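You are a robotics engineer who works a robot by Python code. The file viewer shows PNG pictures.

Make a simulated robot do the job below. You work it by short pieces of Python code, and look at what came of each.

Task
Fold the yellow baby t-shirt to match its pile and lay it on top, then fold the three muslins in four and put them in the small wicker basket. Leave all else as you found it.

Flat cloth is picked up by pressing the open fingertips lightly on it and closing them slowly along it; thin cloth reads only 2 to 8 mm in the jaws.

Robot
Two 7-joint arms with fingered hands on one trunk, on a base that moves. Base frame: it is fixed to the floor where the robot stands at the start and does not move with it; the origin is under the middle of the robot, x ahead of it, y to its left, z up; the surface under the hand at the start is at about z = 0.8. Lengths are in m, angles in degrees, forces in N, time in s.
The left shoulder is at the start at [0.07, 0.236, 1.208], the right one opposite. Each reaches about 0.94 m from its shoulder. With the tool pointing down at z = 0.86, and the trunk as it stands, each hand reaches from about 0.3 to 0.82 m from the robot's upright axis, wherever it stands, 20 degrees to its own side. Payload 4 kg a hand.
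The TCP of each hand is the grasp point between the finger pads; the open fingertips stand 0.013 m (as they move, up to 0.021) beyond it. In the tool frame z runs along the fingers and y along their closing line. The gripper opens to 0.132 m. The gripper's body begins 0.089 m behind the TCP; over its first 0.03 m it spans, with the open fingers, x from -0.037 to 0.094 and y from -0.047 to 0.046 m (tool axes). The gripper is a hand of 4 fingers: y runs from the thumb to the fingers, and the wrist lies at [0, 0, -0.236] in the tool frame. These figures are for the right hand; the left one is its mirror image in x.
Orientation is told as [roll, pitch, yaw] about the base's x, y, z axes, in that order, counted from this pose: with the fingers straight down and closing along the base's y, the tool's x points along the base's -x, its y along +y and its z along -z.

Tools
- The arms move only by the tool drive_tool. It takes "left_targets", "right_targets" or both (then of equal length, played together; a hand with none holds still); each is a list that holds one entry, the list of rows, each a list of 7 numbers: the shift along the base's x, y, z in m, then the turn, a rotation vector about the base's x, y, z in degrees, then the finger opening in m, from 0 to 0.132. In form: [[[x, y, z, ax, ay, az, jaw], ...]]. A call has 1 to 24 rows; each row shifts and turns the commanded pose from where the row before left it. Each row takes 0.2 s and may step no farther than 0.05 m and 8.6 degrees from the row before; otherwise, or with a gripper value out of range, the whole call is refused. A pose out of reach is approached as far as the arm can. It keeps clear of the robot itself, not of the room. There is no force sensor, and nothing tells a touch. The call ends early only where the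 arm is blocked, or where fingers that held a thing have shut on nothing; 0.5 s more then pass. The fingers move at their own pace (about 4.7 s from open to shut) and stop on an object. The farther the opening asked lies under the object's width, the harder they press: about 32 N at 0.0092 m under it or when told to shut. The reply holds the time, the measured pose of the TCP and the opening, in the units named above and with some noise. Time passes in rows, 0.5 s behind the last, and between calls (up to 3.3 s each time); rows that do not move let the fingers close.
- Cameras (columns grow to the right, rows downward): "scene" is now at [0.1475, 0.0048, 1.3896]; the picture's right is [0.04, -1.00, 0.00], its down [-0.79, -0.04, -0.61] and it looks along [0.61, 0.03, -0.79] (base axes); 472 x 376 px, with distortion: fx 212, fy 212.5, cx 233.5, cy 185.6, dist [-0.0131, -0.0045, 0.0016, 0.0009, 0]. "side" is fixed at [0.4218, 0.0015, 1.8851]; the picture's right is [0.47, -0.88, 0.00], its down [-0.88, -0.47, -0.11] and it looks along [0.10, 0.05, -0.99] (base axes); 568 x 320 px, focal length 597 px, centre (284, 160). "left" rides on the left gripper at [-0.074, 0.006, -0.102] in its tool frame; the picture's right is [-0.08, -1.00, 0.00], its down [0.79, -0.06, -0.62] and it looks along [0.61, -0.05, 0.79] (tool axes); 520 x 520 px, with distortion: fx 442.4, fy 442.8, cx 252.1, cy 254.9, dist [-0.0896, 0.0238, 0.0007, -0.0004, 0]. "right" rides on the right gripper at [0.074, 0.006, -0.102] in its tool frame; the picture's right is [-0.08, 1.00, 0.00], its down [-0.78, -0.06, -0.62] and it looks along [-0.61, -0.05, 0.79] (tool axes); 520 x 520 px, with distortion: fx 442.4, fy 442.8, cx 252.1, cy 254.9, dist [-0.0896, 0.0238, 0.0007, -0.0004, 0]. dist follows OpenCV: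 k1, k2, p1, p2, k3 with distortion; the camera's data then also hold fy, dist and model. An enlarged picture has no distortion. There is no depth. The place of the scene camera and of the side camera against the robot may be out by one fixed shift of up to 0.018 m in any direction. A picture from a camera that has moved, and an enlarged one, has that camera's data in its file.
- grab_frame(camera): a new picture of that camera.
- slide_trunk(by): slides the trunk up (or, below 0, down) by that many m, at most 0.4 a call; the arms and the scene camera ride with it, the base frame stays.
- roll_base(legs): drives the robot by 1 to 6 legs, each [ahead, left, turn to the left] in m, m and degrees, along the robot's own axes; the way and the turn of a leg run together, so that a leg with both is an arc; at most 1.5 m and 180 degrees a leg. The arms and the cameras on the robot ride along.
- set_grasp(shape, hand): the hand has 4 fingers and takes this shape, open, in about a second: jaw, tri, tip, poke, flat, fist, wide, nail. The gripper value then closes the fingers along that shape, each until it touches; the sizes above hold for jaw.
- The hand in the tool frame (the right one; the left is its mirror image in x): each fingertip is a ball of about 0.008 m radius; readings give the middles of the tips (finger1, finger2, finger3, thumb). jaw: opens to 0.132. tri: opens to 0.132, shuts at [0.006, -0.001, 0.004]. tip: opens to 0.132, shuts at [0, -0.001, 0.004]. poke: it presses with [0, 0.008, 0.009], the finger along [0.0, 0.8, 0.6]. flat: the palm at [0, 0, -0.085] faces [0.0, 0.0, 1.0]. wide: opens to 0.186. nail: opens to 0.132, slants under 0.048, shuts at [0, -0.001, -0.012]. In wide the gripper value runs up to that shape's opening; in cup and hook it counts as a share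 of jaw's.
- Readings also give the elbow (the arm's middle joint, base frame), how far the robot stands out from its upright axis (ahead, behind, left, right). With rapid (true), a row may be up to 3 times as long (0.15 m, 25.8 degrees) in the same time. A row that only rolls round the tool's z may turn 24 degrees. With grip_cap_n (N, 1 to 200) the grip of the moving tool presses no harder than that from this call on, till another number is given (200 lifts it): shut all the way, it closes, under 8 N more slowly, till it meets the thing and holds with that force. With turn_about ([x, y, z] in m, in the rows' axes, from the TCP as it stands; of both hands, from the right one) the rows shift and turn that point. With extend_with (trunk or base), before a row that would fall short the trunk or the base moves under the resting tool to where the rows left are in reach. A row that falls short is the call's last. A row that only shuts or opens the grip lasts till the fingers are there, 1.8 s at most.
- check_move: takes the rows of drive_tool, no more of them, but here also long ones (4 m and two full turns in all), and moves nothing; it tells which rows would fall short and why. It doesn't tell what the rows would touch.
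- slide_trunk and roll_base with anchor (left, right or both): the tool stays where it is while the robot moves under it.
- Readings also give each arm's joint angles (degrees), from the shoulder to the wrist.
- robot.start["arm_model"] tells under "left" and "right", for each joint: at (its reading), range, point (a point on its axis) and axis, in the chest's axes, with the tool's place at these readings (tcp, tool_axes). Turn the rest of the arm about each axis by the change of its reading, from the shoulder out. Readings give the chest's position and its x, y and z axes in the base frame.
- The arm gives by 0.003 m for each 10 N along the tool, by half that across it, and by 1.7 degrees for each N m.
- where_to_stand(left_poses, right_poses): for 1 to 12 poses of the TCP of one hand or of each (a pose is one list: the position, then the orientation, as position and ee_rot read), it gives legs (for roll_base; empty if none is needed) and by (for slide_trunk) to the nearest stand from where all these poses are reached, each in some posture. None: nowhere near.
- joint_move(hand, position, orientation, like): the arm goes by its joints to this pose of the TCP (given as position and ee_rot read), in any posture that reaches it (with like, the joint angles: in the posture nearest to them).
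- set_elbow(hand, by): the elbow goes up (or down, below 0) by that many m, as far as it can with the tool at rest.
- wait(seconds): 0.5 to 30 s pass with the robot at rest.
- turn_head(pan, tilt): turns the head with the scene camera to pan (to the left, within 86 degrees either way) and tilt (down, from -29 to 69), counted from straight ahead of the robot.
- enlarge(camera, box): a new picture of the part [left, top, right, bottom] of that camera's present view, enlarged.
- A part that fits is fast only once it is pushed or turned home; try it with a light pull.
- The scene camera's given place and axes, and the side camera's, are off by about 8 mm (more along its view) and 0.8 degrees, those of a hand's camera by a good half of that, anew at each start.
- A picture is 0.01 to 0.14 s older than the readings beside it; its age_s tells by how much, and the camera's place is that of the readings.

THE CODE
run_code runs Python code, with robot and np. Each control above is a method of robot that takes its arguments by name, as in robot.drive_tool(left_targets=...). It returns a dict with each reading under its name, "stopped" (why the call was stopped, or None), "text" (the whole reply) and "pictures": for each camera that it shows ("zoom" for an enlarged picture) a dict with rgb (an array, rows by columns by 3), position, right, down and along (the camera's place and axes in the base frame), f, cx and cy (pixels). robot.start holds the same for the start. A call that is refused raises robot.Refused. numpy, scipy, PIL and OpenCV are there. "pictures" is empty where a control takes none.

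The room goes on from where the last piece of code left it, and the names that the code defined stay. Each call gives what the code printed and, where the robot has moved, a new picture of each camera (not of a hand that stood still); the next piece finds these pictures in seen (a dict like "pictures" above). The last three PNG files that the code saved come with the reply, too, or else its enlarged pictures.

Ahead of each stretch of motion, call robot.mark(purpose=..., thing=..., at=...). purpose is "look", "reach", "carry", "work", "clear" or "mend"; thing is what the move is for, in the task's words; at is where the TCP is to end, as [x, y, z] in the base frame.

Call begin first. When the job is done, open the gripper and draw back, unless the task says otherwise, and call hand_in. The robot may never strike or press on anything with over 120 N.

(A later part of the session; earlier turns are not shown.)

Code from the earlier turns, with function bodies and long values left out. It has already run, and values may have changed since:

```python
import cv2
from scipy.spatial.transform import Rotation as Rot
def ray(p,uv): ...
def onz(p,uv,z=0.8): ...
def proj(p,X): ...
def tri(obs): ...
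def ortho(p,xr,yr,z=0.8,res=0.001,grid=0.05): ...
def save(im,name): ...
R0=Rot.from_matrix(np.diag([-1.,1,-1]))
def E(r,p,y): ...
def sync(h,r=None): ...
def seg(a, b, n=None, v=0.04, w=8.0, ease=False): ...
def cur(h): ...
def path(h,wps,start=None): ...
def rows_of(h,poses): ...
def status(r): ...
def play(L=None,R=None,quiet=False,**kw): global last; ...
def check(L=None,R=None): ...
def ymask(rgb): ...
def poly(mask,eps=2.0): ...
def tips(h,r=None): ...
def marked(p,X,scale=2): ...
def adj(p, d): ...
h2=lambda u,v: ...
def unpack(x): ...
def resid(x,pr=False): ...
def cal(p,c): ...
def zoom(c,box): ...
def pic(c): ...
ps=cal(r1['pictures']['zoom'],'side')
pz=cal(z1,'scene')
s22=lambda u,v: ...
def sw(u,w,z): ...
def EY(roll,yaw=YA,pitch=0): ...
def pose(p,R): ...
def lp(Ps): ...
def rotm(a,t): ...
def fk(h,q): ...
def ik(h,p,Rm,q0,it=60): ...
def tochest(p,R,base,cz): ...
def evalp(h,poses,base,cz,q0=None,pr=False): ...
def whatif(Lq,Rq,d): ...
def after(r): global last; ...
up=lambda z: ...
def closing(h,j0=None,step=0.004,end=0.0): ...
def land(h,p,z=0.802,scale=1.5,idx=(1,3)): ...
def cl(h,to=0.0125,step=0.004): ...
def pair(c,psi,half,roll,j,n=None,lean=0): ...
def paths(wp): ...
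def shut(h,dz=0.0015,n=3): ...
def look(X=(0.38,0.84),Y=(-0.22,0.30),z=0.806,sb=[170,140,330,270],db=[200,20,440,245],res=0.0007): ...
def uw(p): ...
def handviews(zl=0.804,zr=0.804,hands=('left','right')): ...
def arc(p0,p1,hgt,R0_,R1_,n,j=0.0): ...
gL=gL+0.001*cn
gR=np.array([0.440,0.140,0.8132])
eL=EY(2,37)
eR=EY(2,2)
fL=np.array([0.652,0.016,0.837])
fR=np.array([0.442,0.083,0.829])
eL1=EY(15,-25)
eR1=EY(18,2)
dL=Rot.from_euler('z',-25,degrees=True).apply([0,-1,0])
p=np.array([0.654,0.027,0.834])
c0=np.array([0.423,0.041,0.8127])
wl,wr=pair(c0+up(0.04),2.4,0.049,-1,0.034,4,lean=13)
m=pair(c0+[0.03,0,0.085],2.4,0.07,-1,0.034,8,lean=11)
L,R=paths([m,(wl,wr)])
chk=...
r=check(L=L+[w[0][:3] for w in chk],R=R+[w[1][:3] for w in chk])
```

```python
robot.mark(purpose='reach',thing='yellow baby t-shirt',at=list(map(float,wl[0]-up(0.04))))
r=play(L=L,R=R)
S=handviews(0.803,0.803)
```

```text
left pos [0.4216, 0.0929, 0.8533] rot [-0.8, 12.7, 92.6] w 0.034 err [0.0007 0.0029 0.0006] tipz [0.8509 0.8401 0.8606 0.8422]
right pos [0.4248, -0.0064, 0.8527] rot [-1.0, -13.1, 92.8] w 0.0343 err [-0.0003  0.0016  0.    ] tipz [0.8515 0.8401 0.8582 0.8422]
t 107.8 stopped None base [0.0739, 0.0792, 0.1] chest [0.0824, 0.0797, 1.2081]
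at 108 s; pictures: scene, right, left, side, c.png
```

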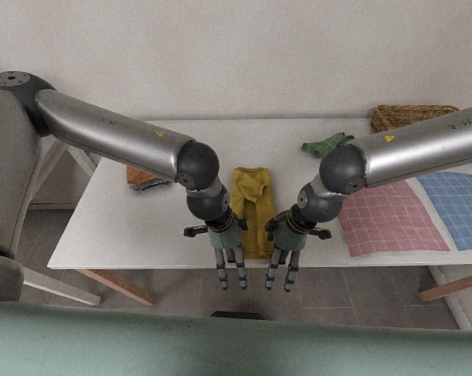

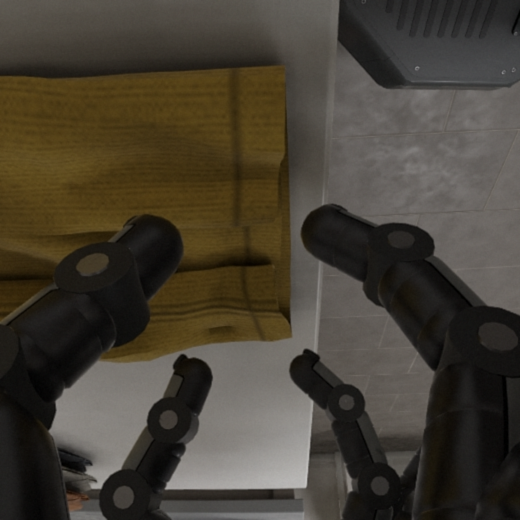

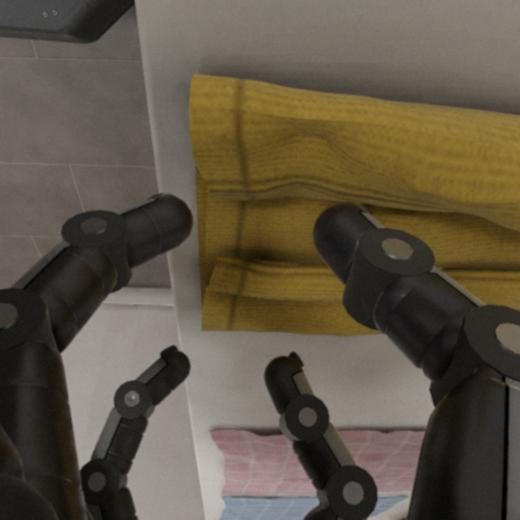

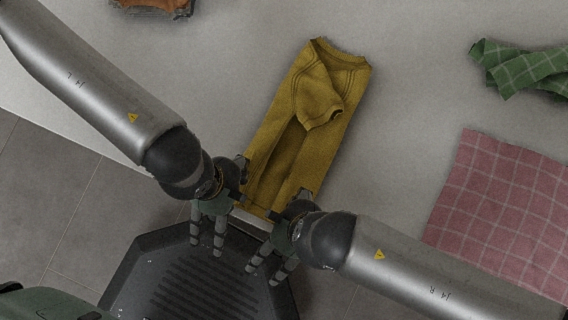

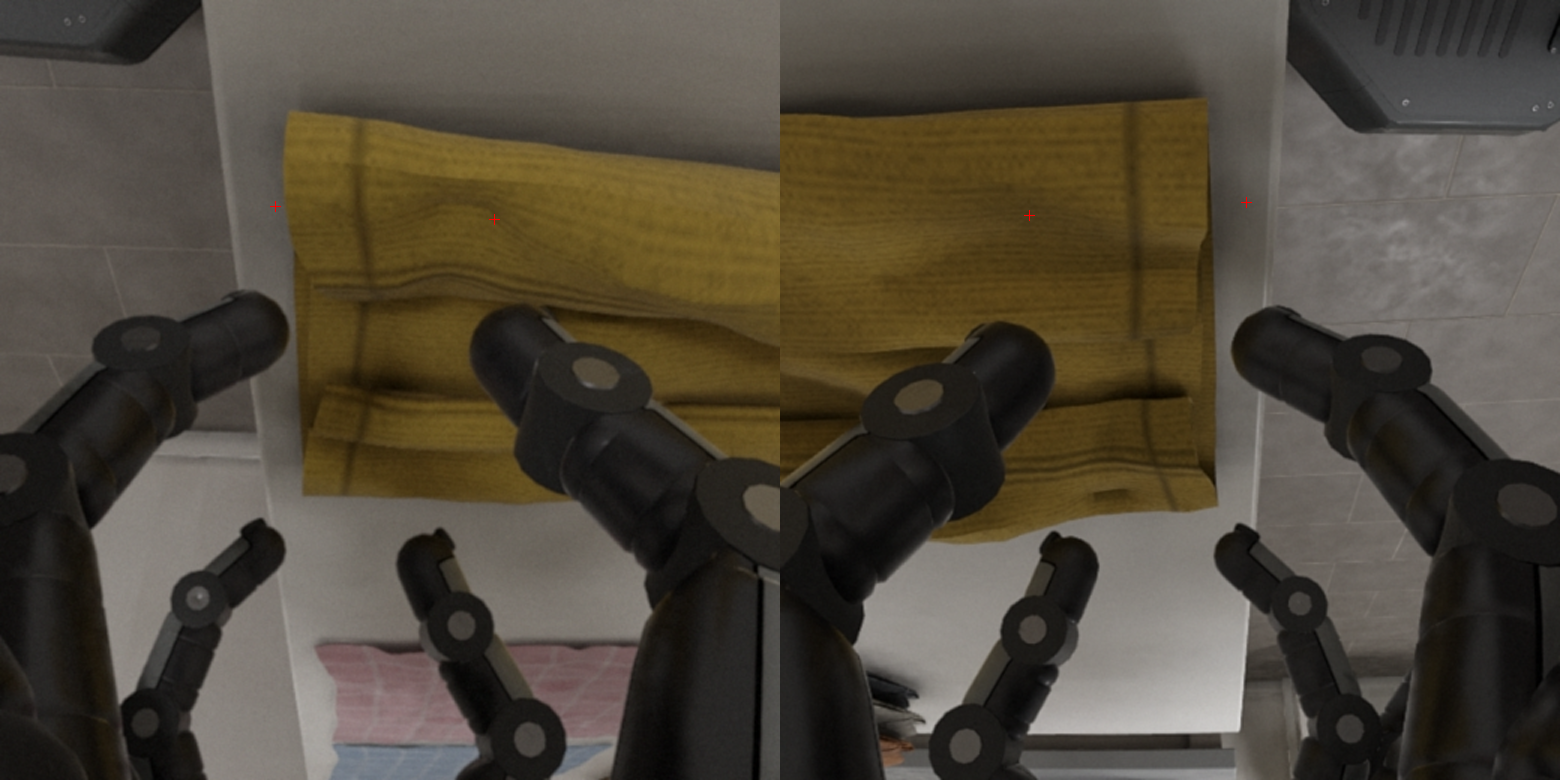

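```python
gL=wl[0]-up(0.04)+[-0.004,-0.001,0];gR=wr[0]-up(0.04)+[0,-0.001,0];eL=wl[1];eR=wr[1]
js=(0.03,0.026,0.022,0.018,0.014)
L=path('left',[(gL+up(0.006),eL,0.034,3),(gL,eL,0.034,2)])+[(gL,eL,j) for j in js]
R=path('right',[(gR+up(0.006),eR,0.034,3),(gR,eR,0.034,2)])+[(gR,eR,j) for j in js]
robot.mark(purpose='work',thing='yellow baby t-shirt',at=list(map(float,gL)))
r=play(L=L,R=R)
print(r['left_fingertips'],r['right_fingertips'])
```

```text
left pos [0.4188, 0.0911, 0.8149] rot [-1.0, 12.7, 92.6] w 0.0129 err [0.0019 0.0021 0.0022] tipz [0.7987 0.8046 0.809  0.8049]
right pos [0.4246, -0.0074, 0.8137] rot [-1.1, -13.0, 92.8] w 0.0136 err [-0.0005  0.0016  0.001 ] tipz [0.7982 0.8037 0.8078 0.8041]
t 110.9 stopped None base [0.0739, 0.0793, 0.1] chest [0.0821, 0.0798, 1.2082]
[[-0.0232, 0.0808, 0.0018], [-0.0005, 0.007, 0.0021], [0.0228, 0.0808, 0.0016], [-0.0009, -0.0135, 0.0021]] [[0.0228, 0.0844, 0.0008], [0.0004, 0.0067, 0.0018], [-0.0228, 0.084, 0.0015], [-0.0002, -0.0127, 0.0019]]
at 111 s; pictures: scene, right, left, side
```

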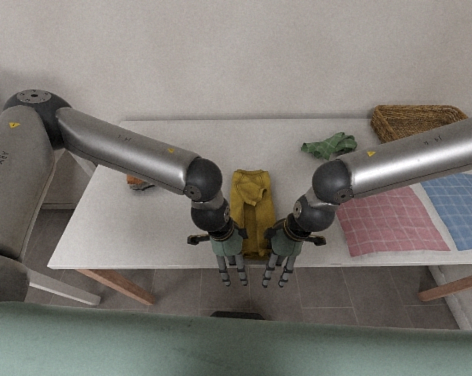

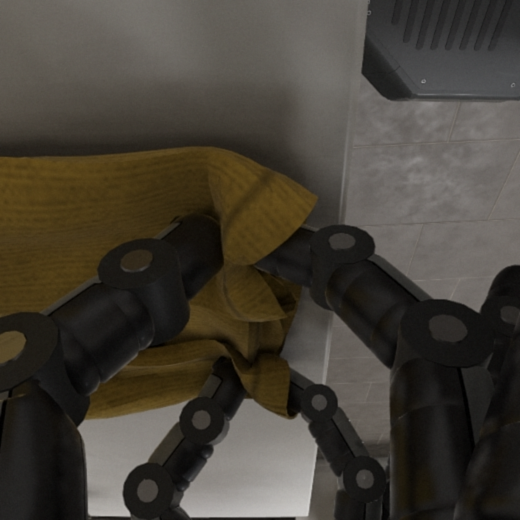

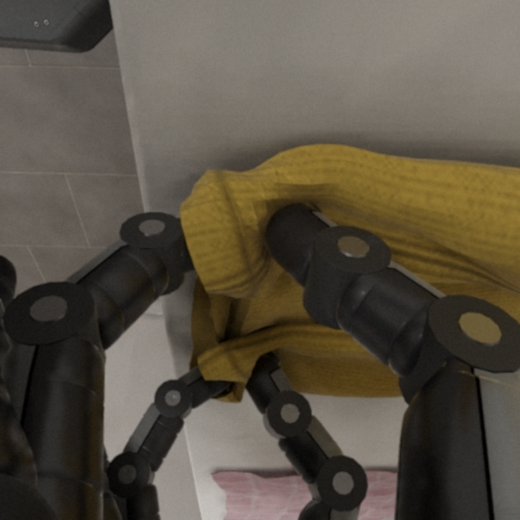

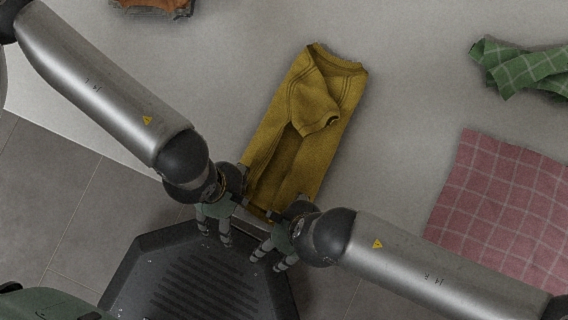

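```python
wl1,wr1=pair((0.700,0.050,0.850),2.0,0.049,10,0,lean=13)
AL=arc(gL+up(0.002),wl1[0],0.125,eL,wl1[1],14);AR=arc(gR+up(0.002),wr1[0],0.125,eR,wr1[1],14)
robot.mark(purpose='work',thing='yellow baby t-shirt',at=list(map(float,wl1[0])))
r=play(L=shut('left',n=2)+AL[:6],R=shut('right',n=2)+AR[:6])
a=zoom('scene',[200,140,310,250])
```

```text
left pos [0.5266, 0.0957, 0.9501] rot [4.0, 12.7, 93.4] w 0.0048 err [ 0.0003  0.0029 -0.0002] tipz [0.9399 0.9382 0.9482 0.9387]
right pos [0.5329, -0.0033, 0.9502] rot [3.5, -13.2, 91.6] w 0.0071 err [ 0.0003  0.0018 -0.0001] tipz [0.9392 0.9398 0.948  0.939 ]
t 114.1 stopped None base [0.0739, 0.0792, 0.1] chest [0.0827, 0.0798, 1.2081]
at 114 s; pictures: scene, right, left, side, 148_zoom.png
```

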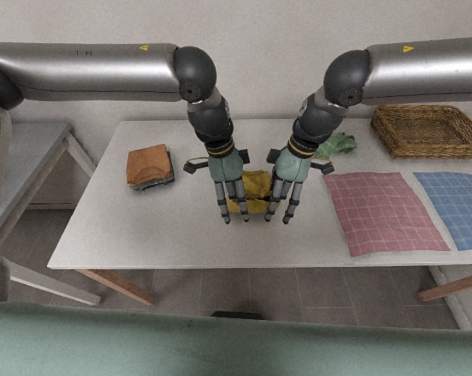

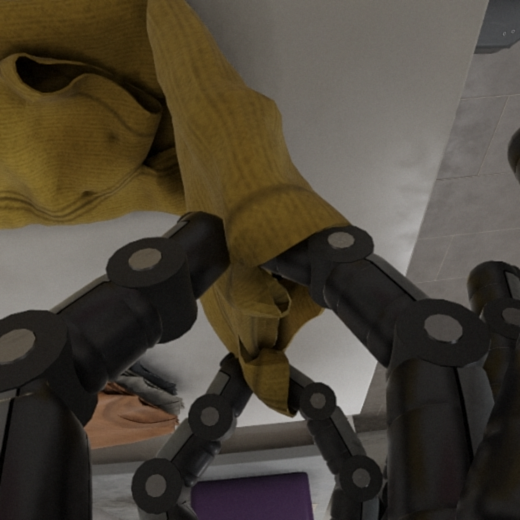

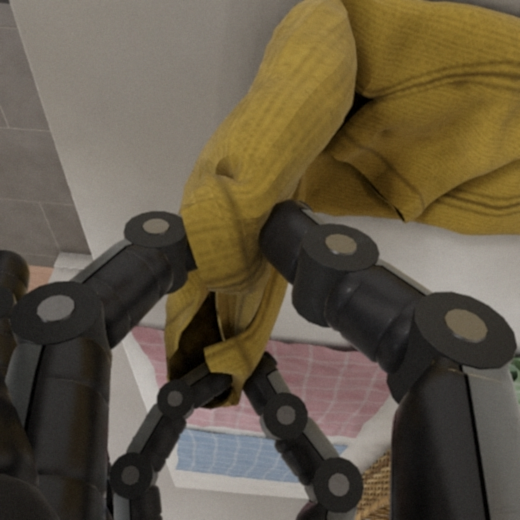

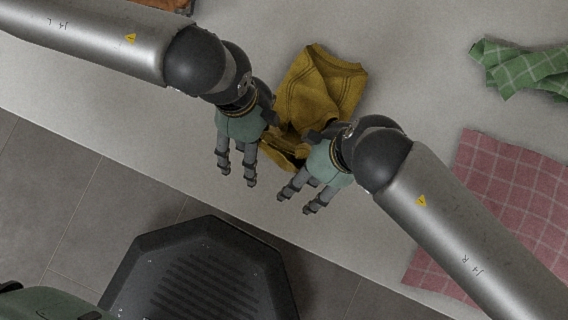

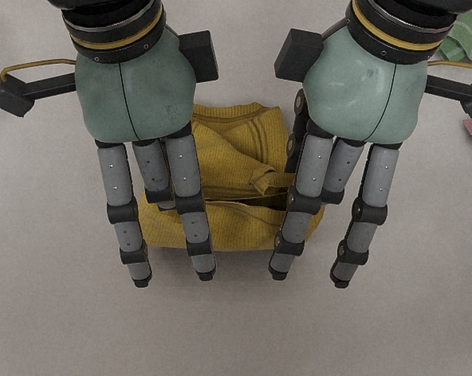

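```python
r=play(L=AL[6:],R=AR[6:])
a,b=look(X=(0.5,0.80),Y=(-0.1,0.2),res=0.0005,z=0.82,sb=[210,140,300,225],db=[240,20,400,170])
```

```text
left pos [0.6999, 0.1015, 0.8507] rot [10.3, 12.6, 94.4] w 0.0048 err [0.0016 0.0025 0.0007] tipz [0.8489 0.8397 0.8571 0.8383]
right pos [0.7022, 0.0024, 0.8497] rot [10.2, -12.8, 89.7] w 0.0071 err [ 0.0005  0.0014 -0.0003] tipz [0.8478 0.8403 0.8562 0.8373]
t 117.0 stopped None base [0.0739, 0.0792, 0.1] chest [0.0841, 0.0798, 1.2078]
at 118 s; pictures: scene, right, left, side, a.png, b.png
```

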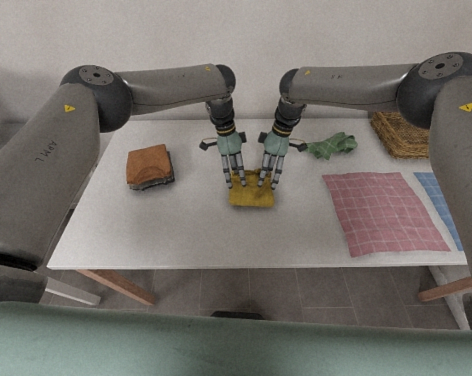

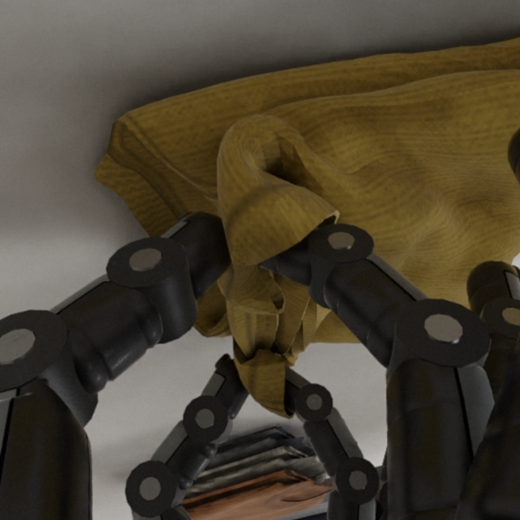

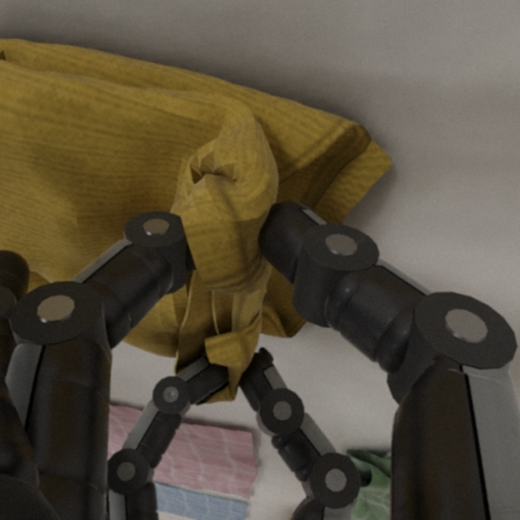

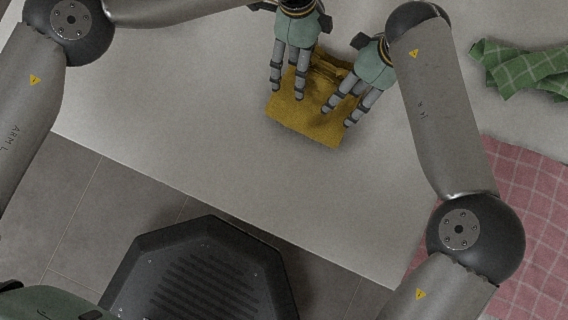

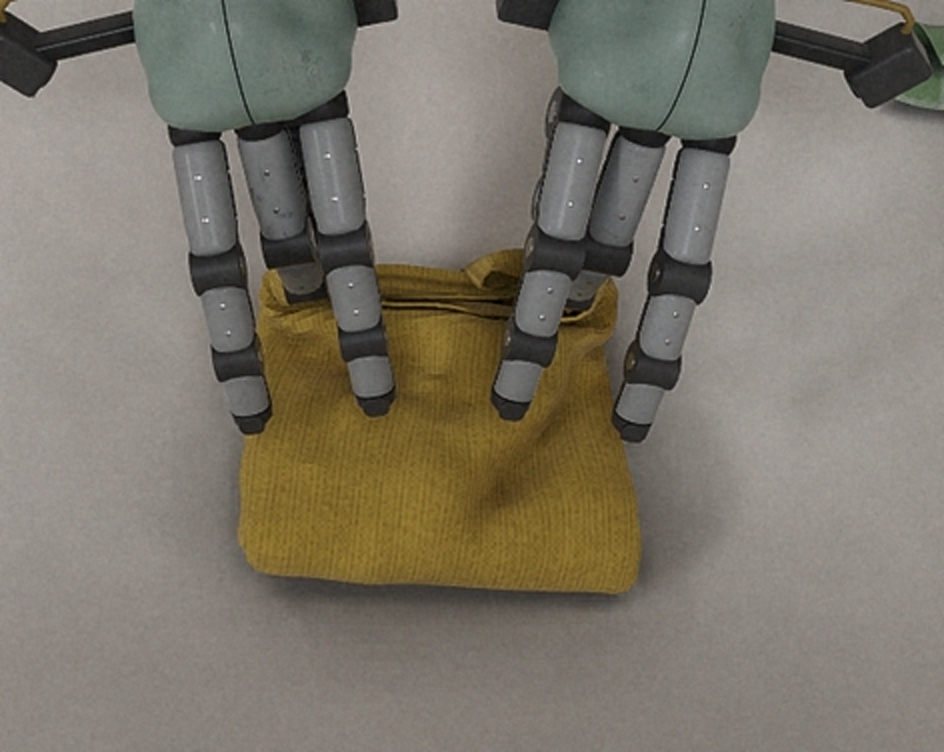

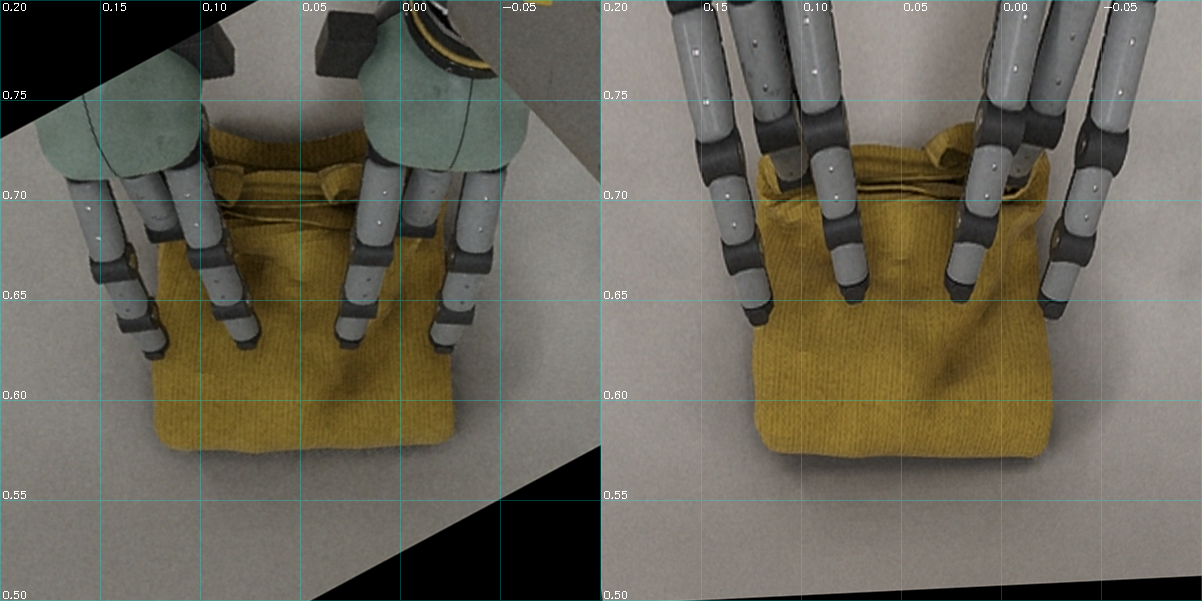

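```python
wp=[pair((0.700,0.049,0.847),2,0.049,9,0,1,lean=13),pair((0.714,0.049,0.845),2,0.049,2,0.034,5,lean=13),pair((0.760,0.051,0.841),2,0.050,-2,0.034,4,lean=13),pair((0.765,0.051,0.895),2,0.055,-3,0.034,2,lean=13)]
L,R=paths(wp)
L+=path('left',[([0.66,0.10,0.93],EY(0,92),0.05,4)],start=L[-1])
R+=path('right',[([0.66,-0.12,0.93],EY(0,92),0.04,4)],start=R[-1])
r=check(L=L,R=R)
if 'every row' in r['text']:
    robot.mark(purpose='clear',thing='yellow baby t-shirt',at=list(map(float,L[-1][0])))
    r=play(L=L,R=R)
    a,b=look(X=(0.5,0.80),Y=(-0.1,0.2),res=0.0005,z=0.82,sb=[210,150,300,225],db=[240,20,400,170])
```

```text
every row is in reach
left fingertips at the last pose, as now bent (base frame): [[0.582, 0.122, 0.928], [0.653, 0.102, 0.927], [0.584, 0.076, 0.927], [0.671, 0.103, 0.928]]
right fingertips at the last pose, as now bent (base frame): [[0.582, -0.144, 0.928], [0.652, -0.119, 0.927], [0.582, -0.098, 0.927], [0.671, -0.118, 0.928]]
left pos [0.6608, 0.1018, 0.932] rot [0.0, -0.2, 92.2] w 0.0496 err [0.0008 0.0018 0.002 ] tipz [0.9365 0.9188 0.936  0.9193]
right pos [0.6595, -0.1185, 0.9312] rot [0.0, 0.1, 91.9] w 0.0405 err [-0.0005  0.0015  0.0012] tipz [0.9353 0.9177 0.9353 0.9187]
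t 122.9 stopped None base [0.0739, 0.0792, 0.1] chest [0.0837, 0.0794, 1.2085]
at 123 s; pictures: scene, right, left, side, a.png, b.png
```

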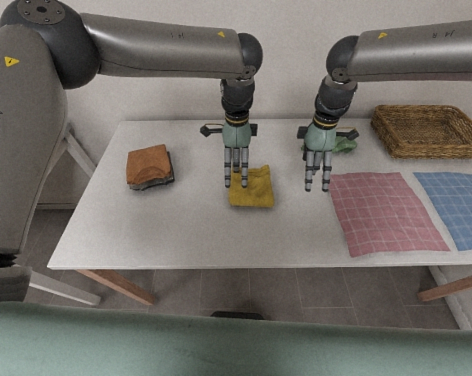

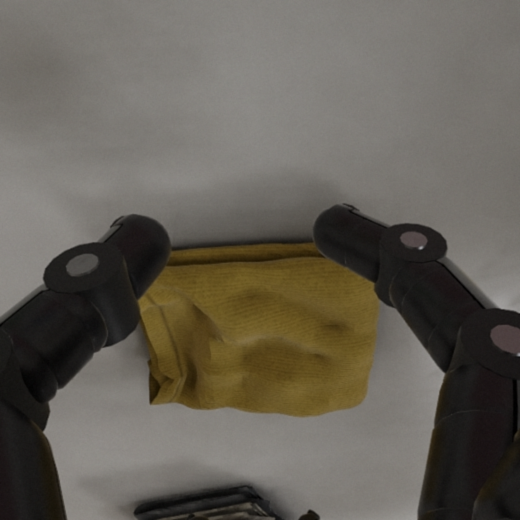

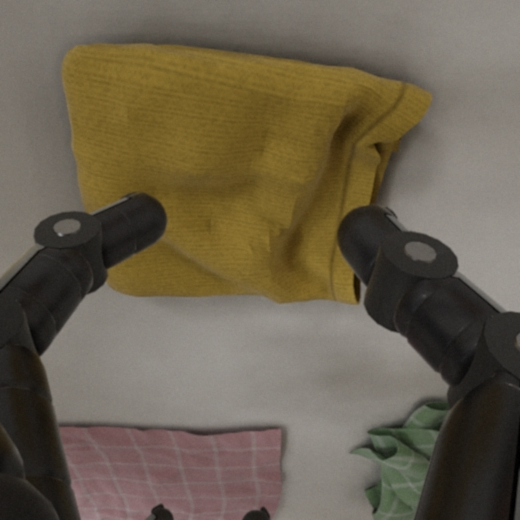

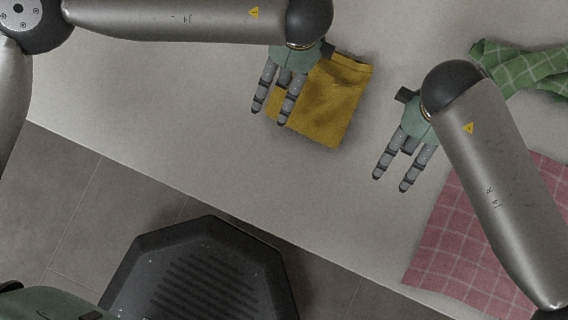

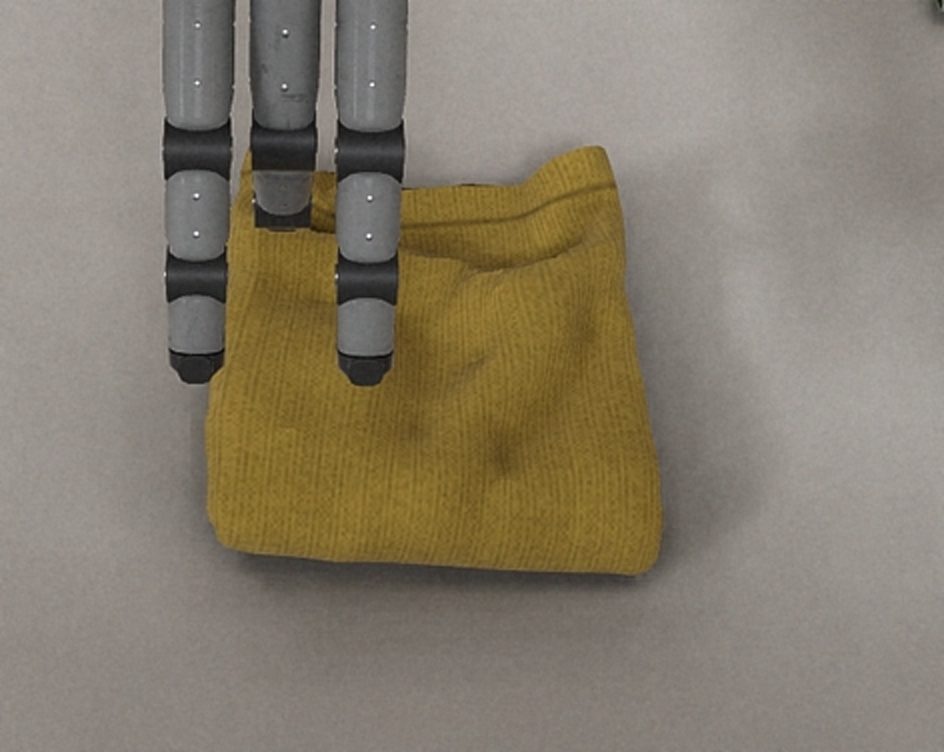

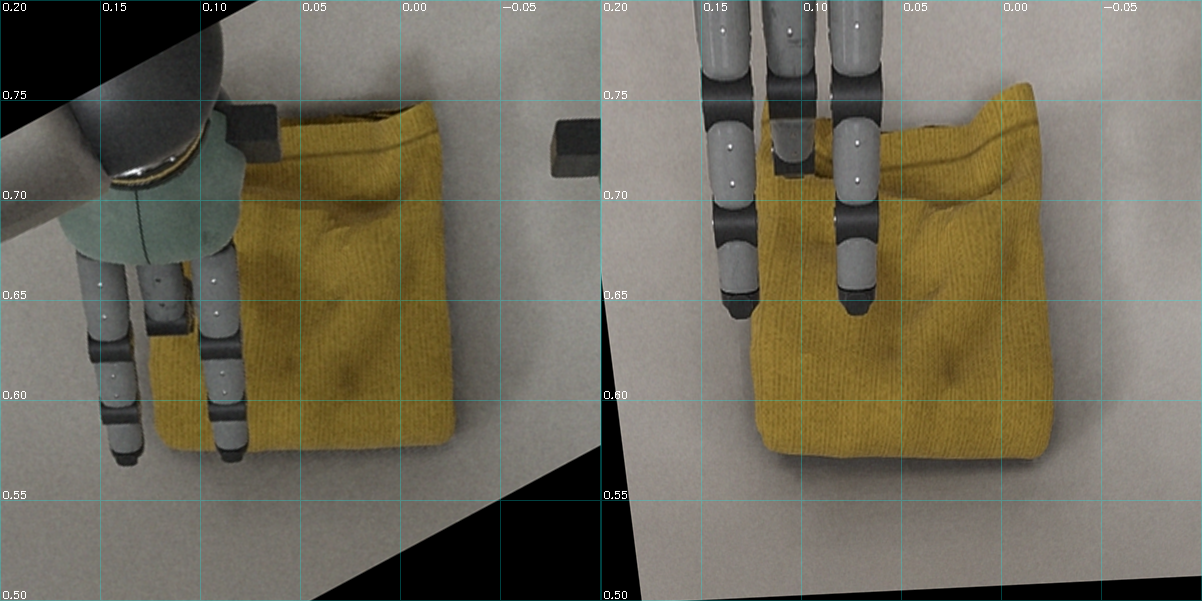

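```python
PA=np.radians(20.5);PU=np.array([np.cos(PA),np.sin(PA),0]);PW=np.array([-PU[1],PU[0],0]);PN=np.array([0.648,0.398,0.0])
def pl(u,z,w=0): return PN+u*PU+w*PW+up(z)
gL=np.array([0.588,0.047,0.8127]);eL=EY(-2,91)
L=path('left',[(gL+up(0.055),eL,0.04,4),(gL+up(0.008),eL,0.04,3),(gL,eL,0.04,2)])+[(gL,eL,j) for j in(0.036,0.032,0.028,0.024,0.02,0.016)]
r=check(L=L+[(gL+[0.05,0,0.2],EY(-10,91),0),(pl(-0.01,1.02),EY(-10,110.5),0),(pl(0.09,0.96),EY(0,110.5),0),(pl(0.13,0.885),EY(5,110.5),0),(pl(0.18,0.885),EY(0,110.5),0)])
```

```text
left hand would fall short: row 19, 20 (row 19: joint 3 at its end (1 is at the shoulder); short by 0.008 m and 0.0 degrees; another posture of the arm reaches the last pose; with extend_with the robot looks for a place from which the rows are in reach)
left fingertips at the last pose, as now bent (base frame): [[0.713, 0.448, 0.898], [0.786, 0.451, 0.881], [0.729, 0.405, 0.898], [0.849, 0.475, 0.882]]
at 123 s; pictures: scene, side
```

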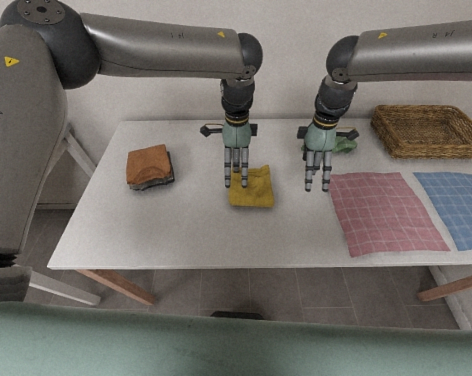

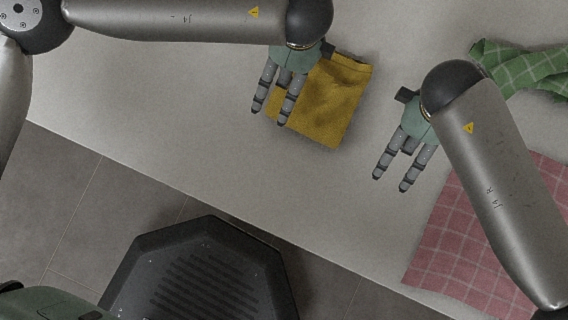

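```python
robot.mark(purpose='reach',thing='yellow baby t-shirt',at=list(map(float,gL)))
r=play(L=L)
print(r['left_fingertips'])
a=zoom('right',[130,200,400,470])
```

```text
left pos [0.5893, 0.048, 0.8165] rot [-2.0, 0.2, 91.5] w 0.0153 err [0.0013 0.001  0.0038] tipz [0.8056 0.8063 0.8031 0.8064]
right pos [0.6593, -0.1186, 0.9314] rot [0.0, 0.1, 91.9] w 0.0405 err [-0.0007  0.0014  0.0014] tipz [0.9355 0.9179 0.9355 0.9189]
t 127.0 stopped None base [0.0739, 0.0792, 0.1] chest [0.0829, 0.0792, 1.2085]
[[-0.023, 0.0877, -0.0002], [-0.0001, 0.0078, 0.0019], [0.0232, 0.08, 0.0027], [-0.0006, -0.0135, 0.0026]]
at 127 s; pictures: scene, left, side, 162_zoom.png
```

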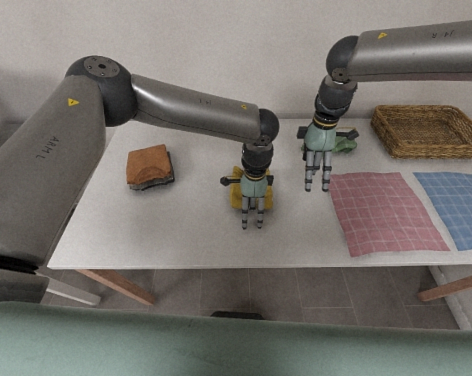

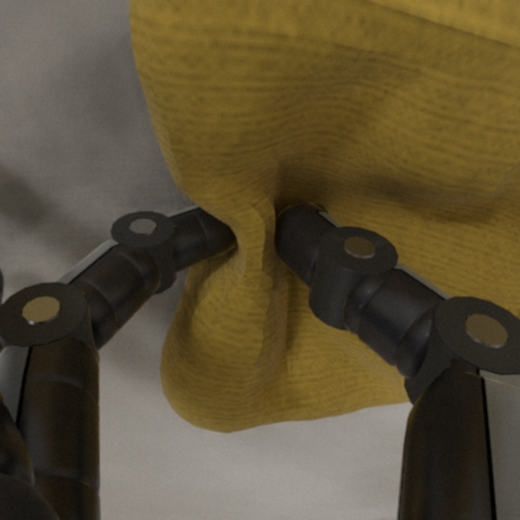

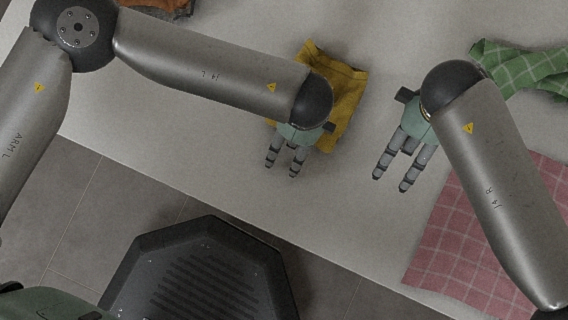

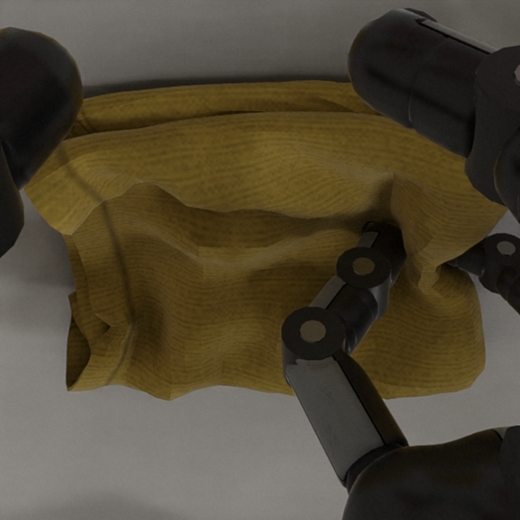

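```python
robot.mark(purpose='carry',thing='yellow baby t-shirt',at=list(map(float,pl(0.13,0.885))))
L=shut('left',dz=0.004,n=2)
L+=path('left',[(gL+[0.012,0,0.06],EY(-2,91),0,2),(gL+[0.06,0.01,0.15],EY(-4,93),0,3),(gL+[0.07,0.05,0.21],EY(-6,98),0,3)],start=L[-1])
r=play(L=L)
a=zoom('scene',[190,110,300,215]);b=zoom('right',[100,250,400,520])
```

```text
left pos [0.6578, 0.0978, 1.0238] rot [-5.8, 0.1, 98.2] w 0.0095 err [-0.0002  0.0008  0.0011] tipz [1.0037 1.0109 1.0044 1.0153]
right pos [0.6598, -0.1186, 0.9309] rot [0.1, 0.1, 91.9] w 0.0405 err [-0.0002  0.0014  0.0009] tipz [0.9352 0.9174 0.9351 0.9183]
t 130.1 stopped None base [0.0739, 0.0793, 0.1] chest [0.0837, 0.0789, 1.2083]
at 132 s; pictures: scene, left, side, 165_zoom.png, 166_zoom.png
```

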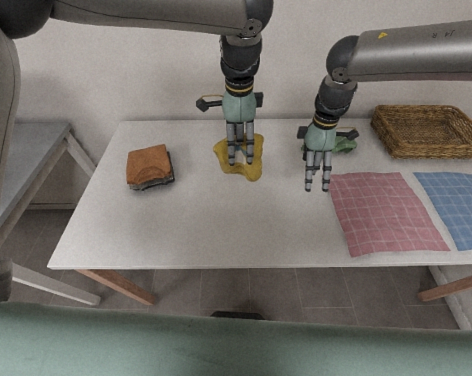

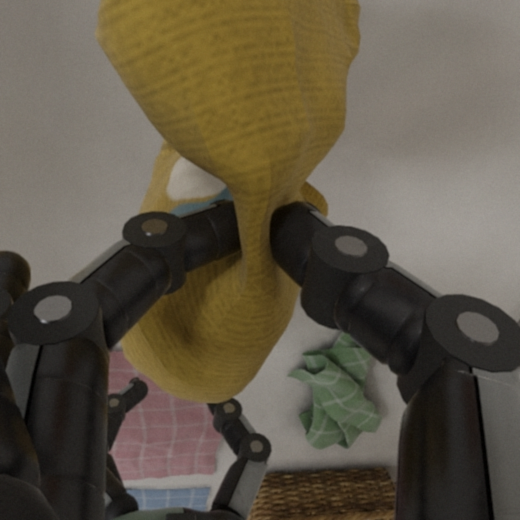

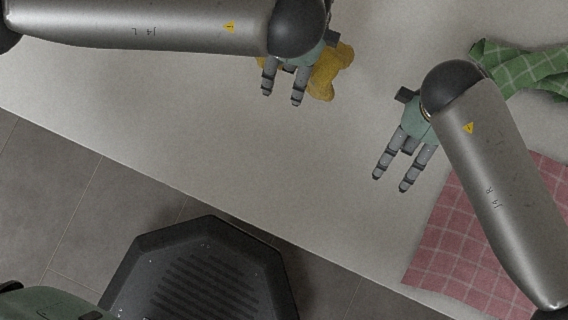

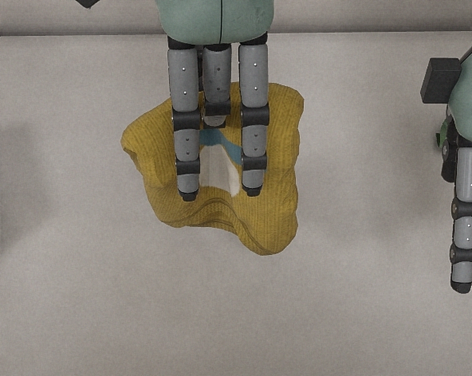

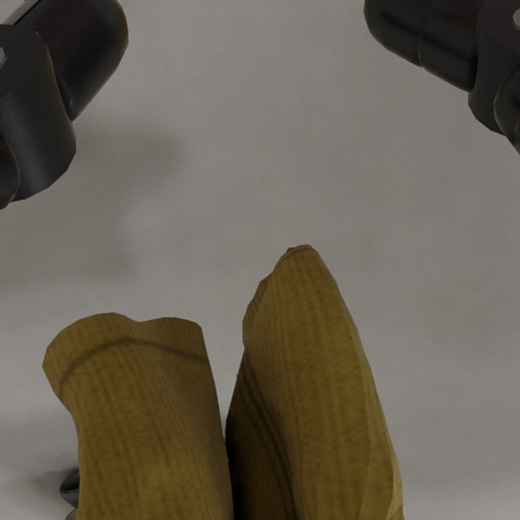

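```python
print(tri([(b,(303,246)),(a,(272,254))]))
robot.mark(purpose='carry',thing='yellow baby t-shirt',at=list(map(float,pl(0.13,0.885))))
after(robot.roll_base(legs=[[0.075,0.06,0]]))
tg=pl(-0.005,1.035)
L=path('left',[(tg,EY(-8,110.5),0,9)])
r=check(L=L+[(pl(0.09,0.96),EY(0,110.5),0),(pl(0.13,0.885),EY(8,110.5),0),(pl(0.18,0.885),EY(0,110.5),0)])
r=play(L=L)
a=zoom('scene',[110,110,220,220]);save(cv2.resize(a['rgb'],None,fx=2,fy=2,interpolation=cv2.INTER_CUBIC),'a.png')
```

```text
(array([0.6462, 0.0383, 0.8588]), [0.0004557534998536383, 0.00045575349985368046])
left pos [0.7323, 0.1586, 1.0242] rot [-5.8, 0.1, 98.2] w 0.0095 err [0. 0. 0.] tipz [1.0041 1.0113 1.0048 1.0157]
right pos [0.7338, -0.0576, 0.9312] rot [0.0, 0.1, 91.9] w 0.0405 err [0. 0. 0.] tipz [0.9353 0.9177 0.9353 0.9187]
t 134.1 stopped None base [0.1548, 0.1384, -0.1] chest [0.1582, 0.1399, 1.2082]
every row is in reach
left fingertips at the last pose, as now bent (base frame): [[0.736, 0.456, 0.88], [0.81, 0.459, 0.88], [0.753, 0.413, 0.88], [0.828, 0.466, 0.882]]
left pos [0.6437, 0.3969, 1.0346] rot [-8.0, 0.1, 110.6] w 0.0092 err [ 0.0004  0.0007 -0.0004] tipz [1.0115 1.0214 1.0123 1.0265]
right pos [0.734, -0.0574, 0.931] rot [0.1, 0.1, 91.9] w 0.0405 err [ 0.0002  0.0002 -0.0002] tipz [0.9353 0.9175 0.9352 0.9184]
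t 137.2 stopped None base [0.1546, 0.1383, -0.1] chest [0.1572, 0.1406, 1.2077]
at 138 s; pictures: scene, right, left, side, a.png
```

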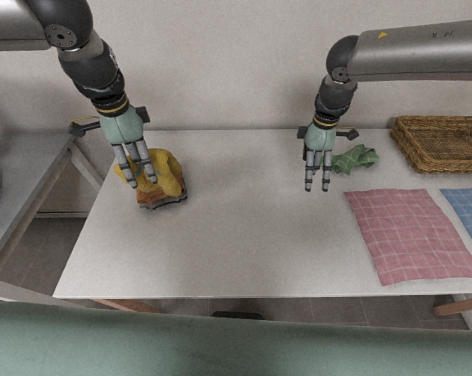

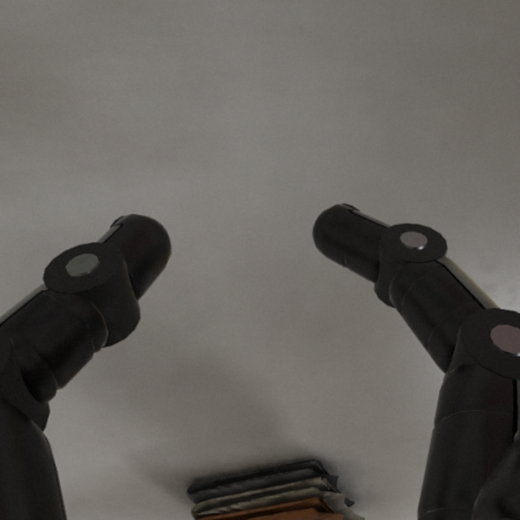

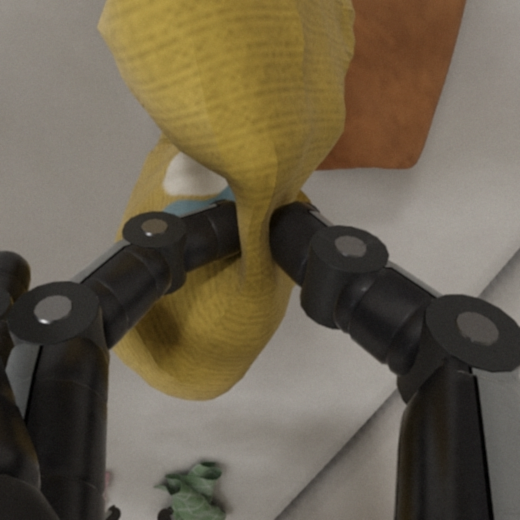

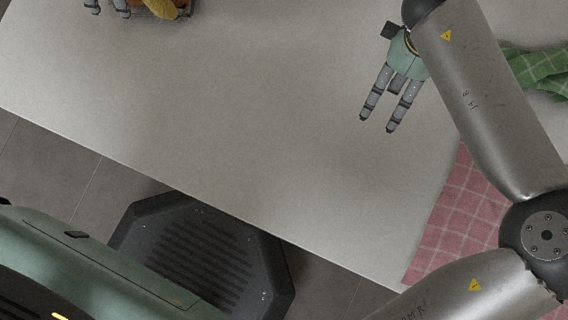

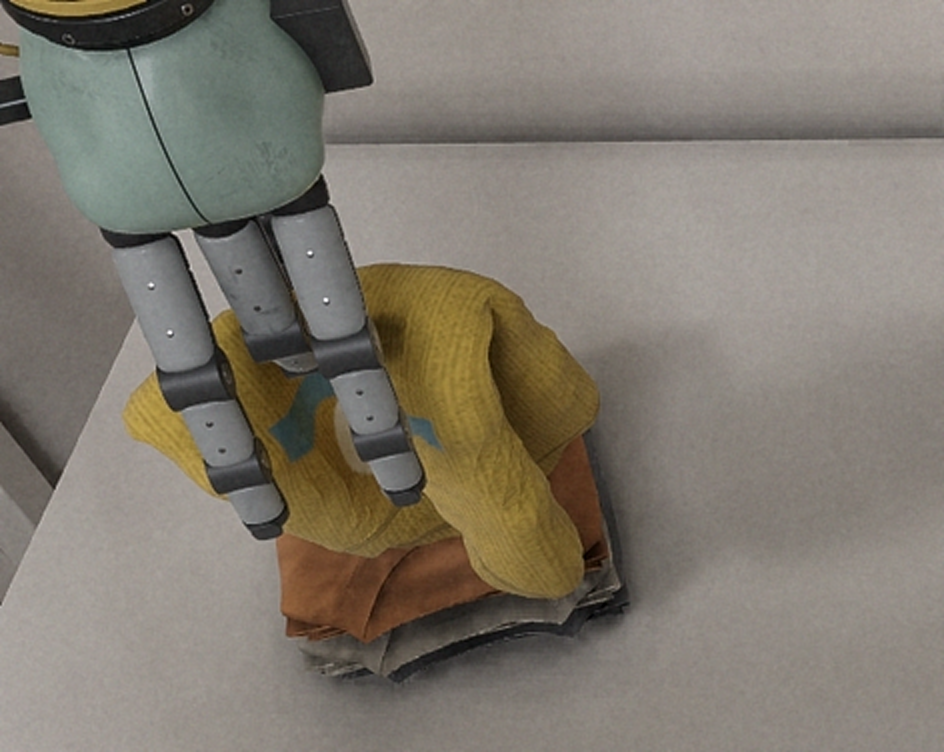

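```python
pl_=pic('left');pr_=pic('right')
print('far right corner',tri([(pl_,(414,167)),(pz,s22(728,131))]),onz(pl_,(414,167),0.85))
print('far edge',onz(pl_,(466,0),0.85),onz(pl_,(440,85),0.85))
print('neck L',tri([(a,h2(366,640)),(ps,(123,38))]),onz(a,h2(366,640),0.8437))
print('far left',[onz(pz,s22(217,233),z) for z in(0.845,0.85,0.855)])
b=zoom('side',[80,0,220,60])
print(onz(a,h2(540,597),0.87))
```

```text
far right corner (array([0.8166, 0.3868, 0.8503]), [0.0029872714970638876, 0.0029872714970639353]) [0.8133 0.3883 0.85  ]
far edge [0.7726 0.4968 0.85  ] [0.7914 0.447  0.85  ]
neck L (array([0.623 , 0.4309, 0.8463]), [0.0005789681806823952, 0.0005789681806825007]) [0.6246 0.4316 0.8437]
far left [array([0.777, 0.519, 0.845]), array([0.7712, 0.5144, 0.85  ]), array([0.7653, 0.5098, 0.855 ])]
[0.6346 0.3469 0.87  ]
at 140 s; pictures: 175_zoom.png
```

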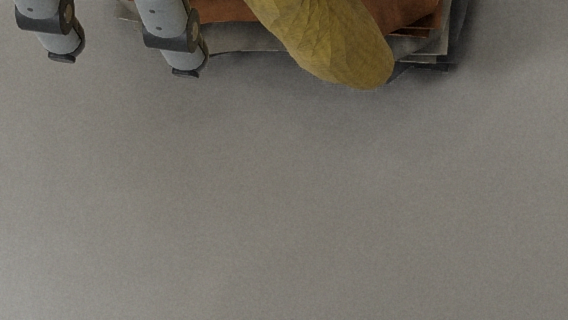

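```python
ya=110.5
L=path('left',[(pl(-0.035,1.012,0.002),EY(-6,ya),0,2),(pl(-0.025,1.0,0.002),EY(-4,ya),0,1),(pl(0.025,0.99,0.002),EY(0,ya),0,3),(pl(0.08,0.958,0.002),EY(5,ya),0,3),(pl(0.12,0.915,0.002),EY(10,ya),0,3),(pl(0.133,0.886,0.002),EY(14,ya),0,2)])
r=check(L=L)
if 'every row' in r['text']:
    r=play(L=L)
    a=zoom('scene',[115,135,215,220]);save(cv2.resize(a['rgb'],None,fx=2,fy=2,interpolation=cv2.INTER_CUBIC),'a.png')
```

```text
every row is in reach
left fingertips at the last pose, as now bent (base frame): [[0.693, 0.441, 0.9], [0.764, 0.444, 0.884], [0.71, 0.399, 0.9], [0.783, 0.451, 0.881]]
left pos [0.7724, 0.4466, 0.8855] rot [13.9, -0.1, 110.6] w 0.0088 err [ 0.0005  0.0001 -0.0005] tipz [0.8922 0.8754 0.8924 0.8731]
right pos [0.7338, -0.0574, 0.931] rot [0.0, 0.2, 91.9] w 0.0405 err [ 0.      0.0002 -0.0002] tipz [0.9352 0.9175 0.935  0.9185]
t 143.2 stopped None base [0.1546, 0.1383, -0.1] chest [0.1586, 0.1405, 1.2088]
at 144 s; pictures: scene, left, side, a.png
```

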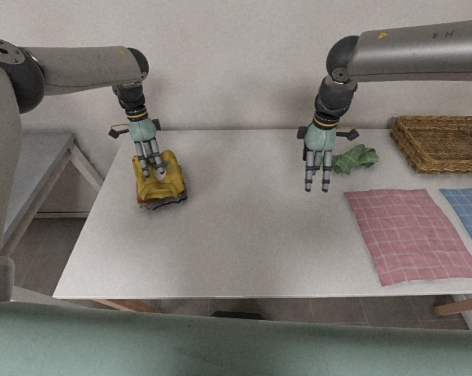

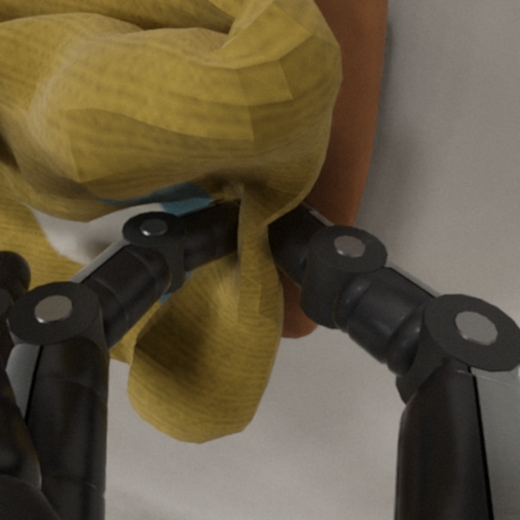

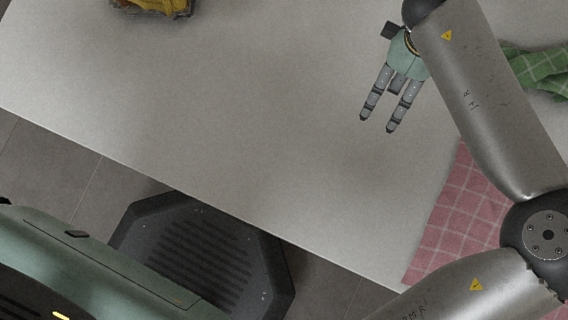

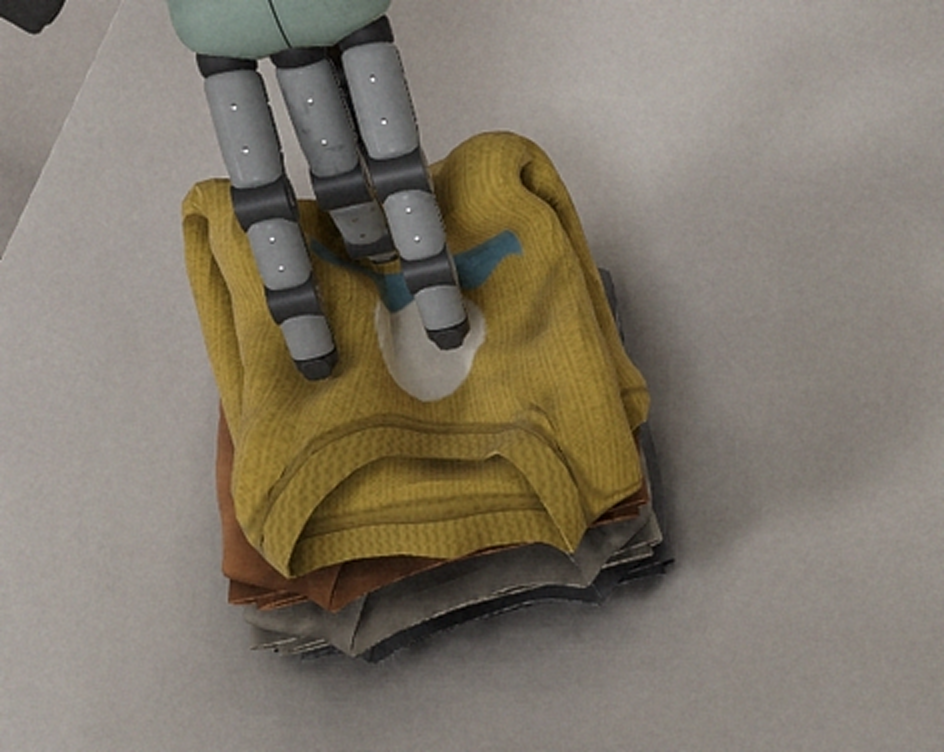

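```python
L=path('left',[(pl(0.138,0.884,0.002),EY(14,ya),0,1),(pl(0.152,0.884,0.002),EY(6,ya),0.036,5),(pl(0.185,0.883,0.002),EY(2,ya),0.036,3),(pl(0.19,0.95,0.01),EY(-3,ya),0.036,3),(pl(0.16,0.99,0.03),EY(-8,ya),0.036,2)])
r=check(L=L)
if 'every row' in r['text']:
    robot.mark(purpose='clear',thing='yellow baby t-shirt',at=list(map(float,L[-1][0])))
    r=play(L=L)
    a=zoom('scene',[120,140,205,215]);save(cv2.resize(a['rgb'],None,fx=2,fy=2,interpolation=cv2.INTER_CUBIC),'a.png')
    b=zoom('right',[160,430,380,520])
```

```text
every row is in reach
left fingertips at the last pose, as now bent (base frame): [[0.708, 0.477, 0.975], [0.781, 0.48, 0.984], [0.725, 0.435, 0.975], [0.799, 0.487, 0.989]]
left pos [0.7884, 0.483, 0.9895] rot [-8.2, -0.1, 110.4] w 0.0364 err [ 0.001   0.0009 -0.0005] tipz [0.9784 0.9727 0.9781 0.9817]
right pos [0.7344, -0.0576, 0.9307] rot [0.1, 0.2, 91.9] w 0.0405 err [ 0.0006  0.     -0.0005] tipz [0.9351 0.9172 0.9349 0.9181]
t 148.0 stopped None base [0.1546, 0.1383, -0.1] chest [0.1585, 0.1408, 1.2088]
at 148 s; pictures: scene, left, side, a.png
```

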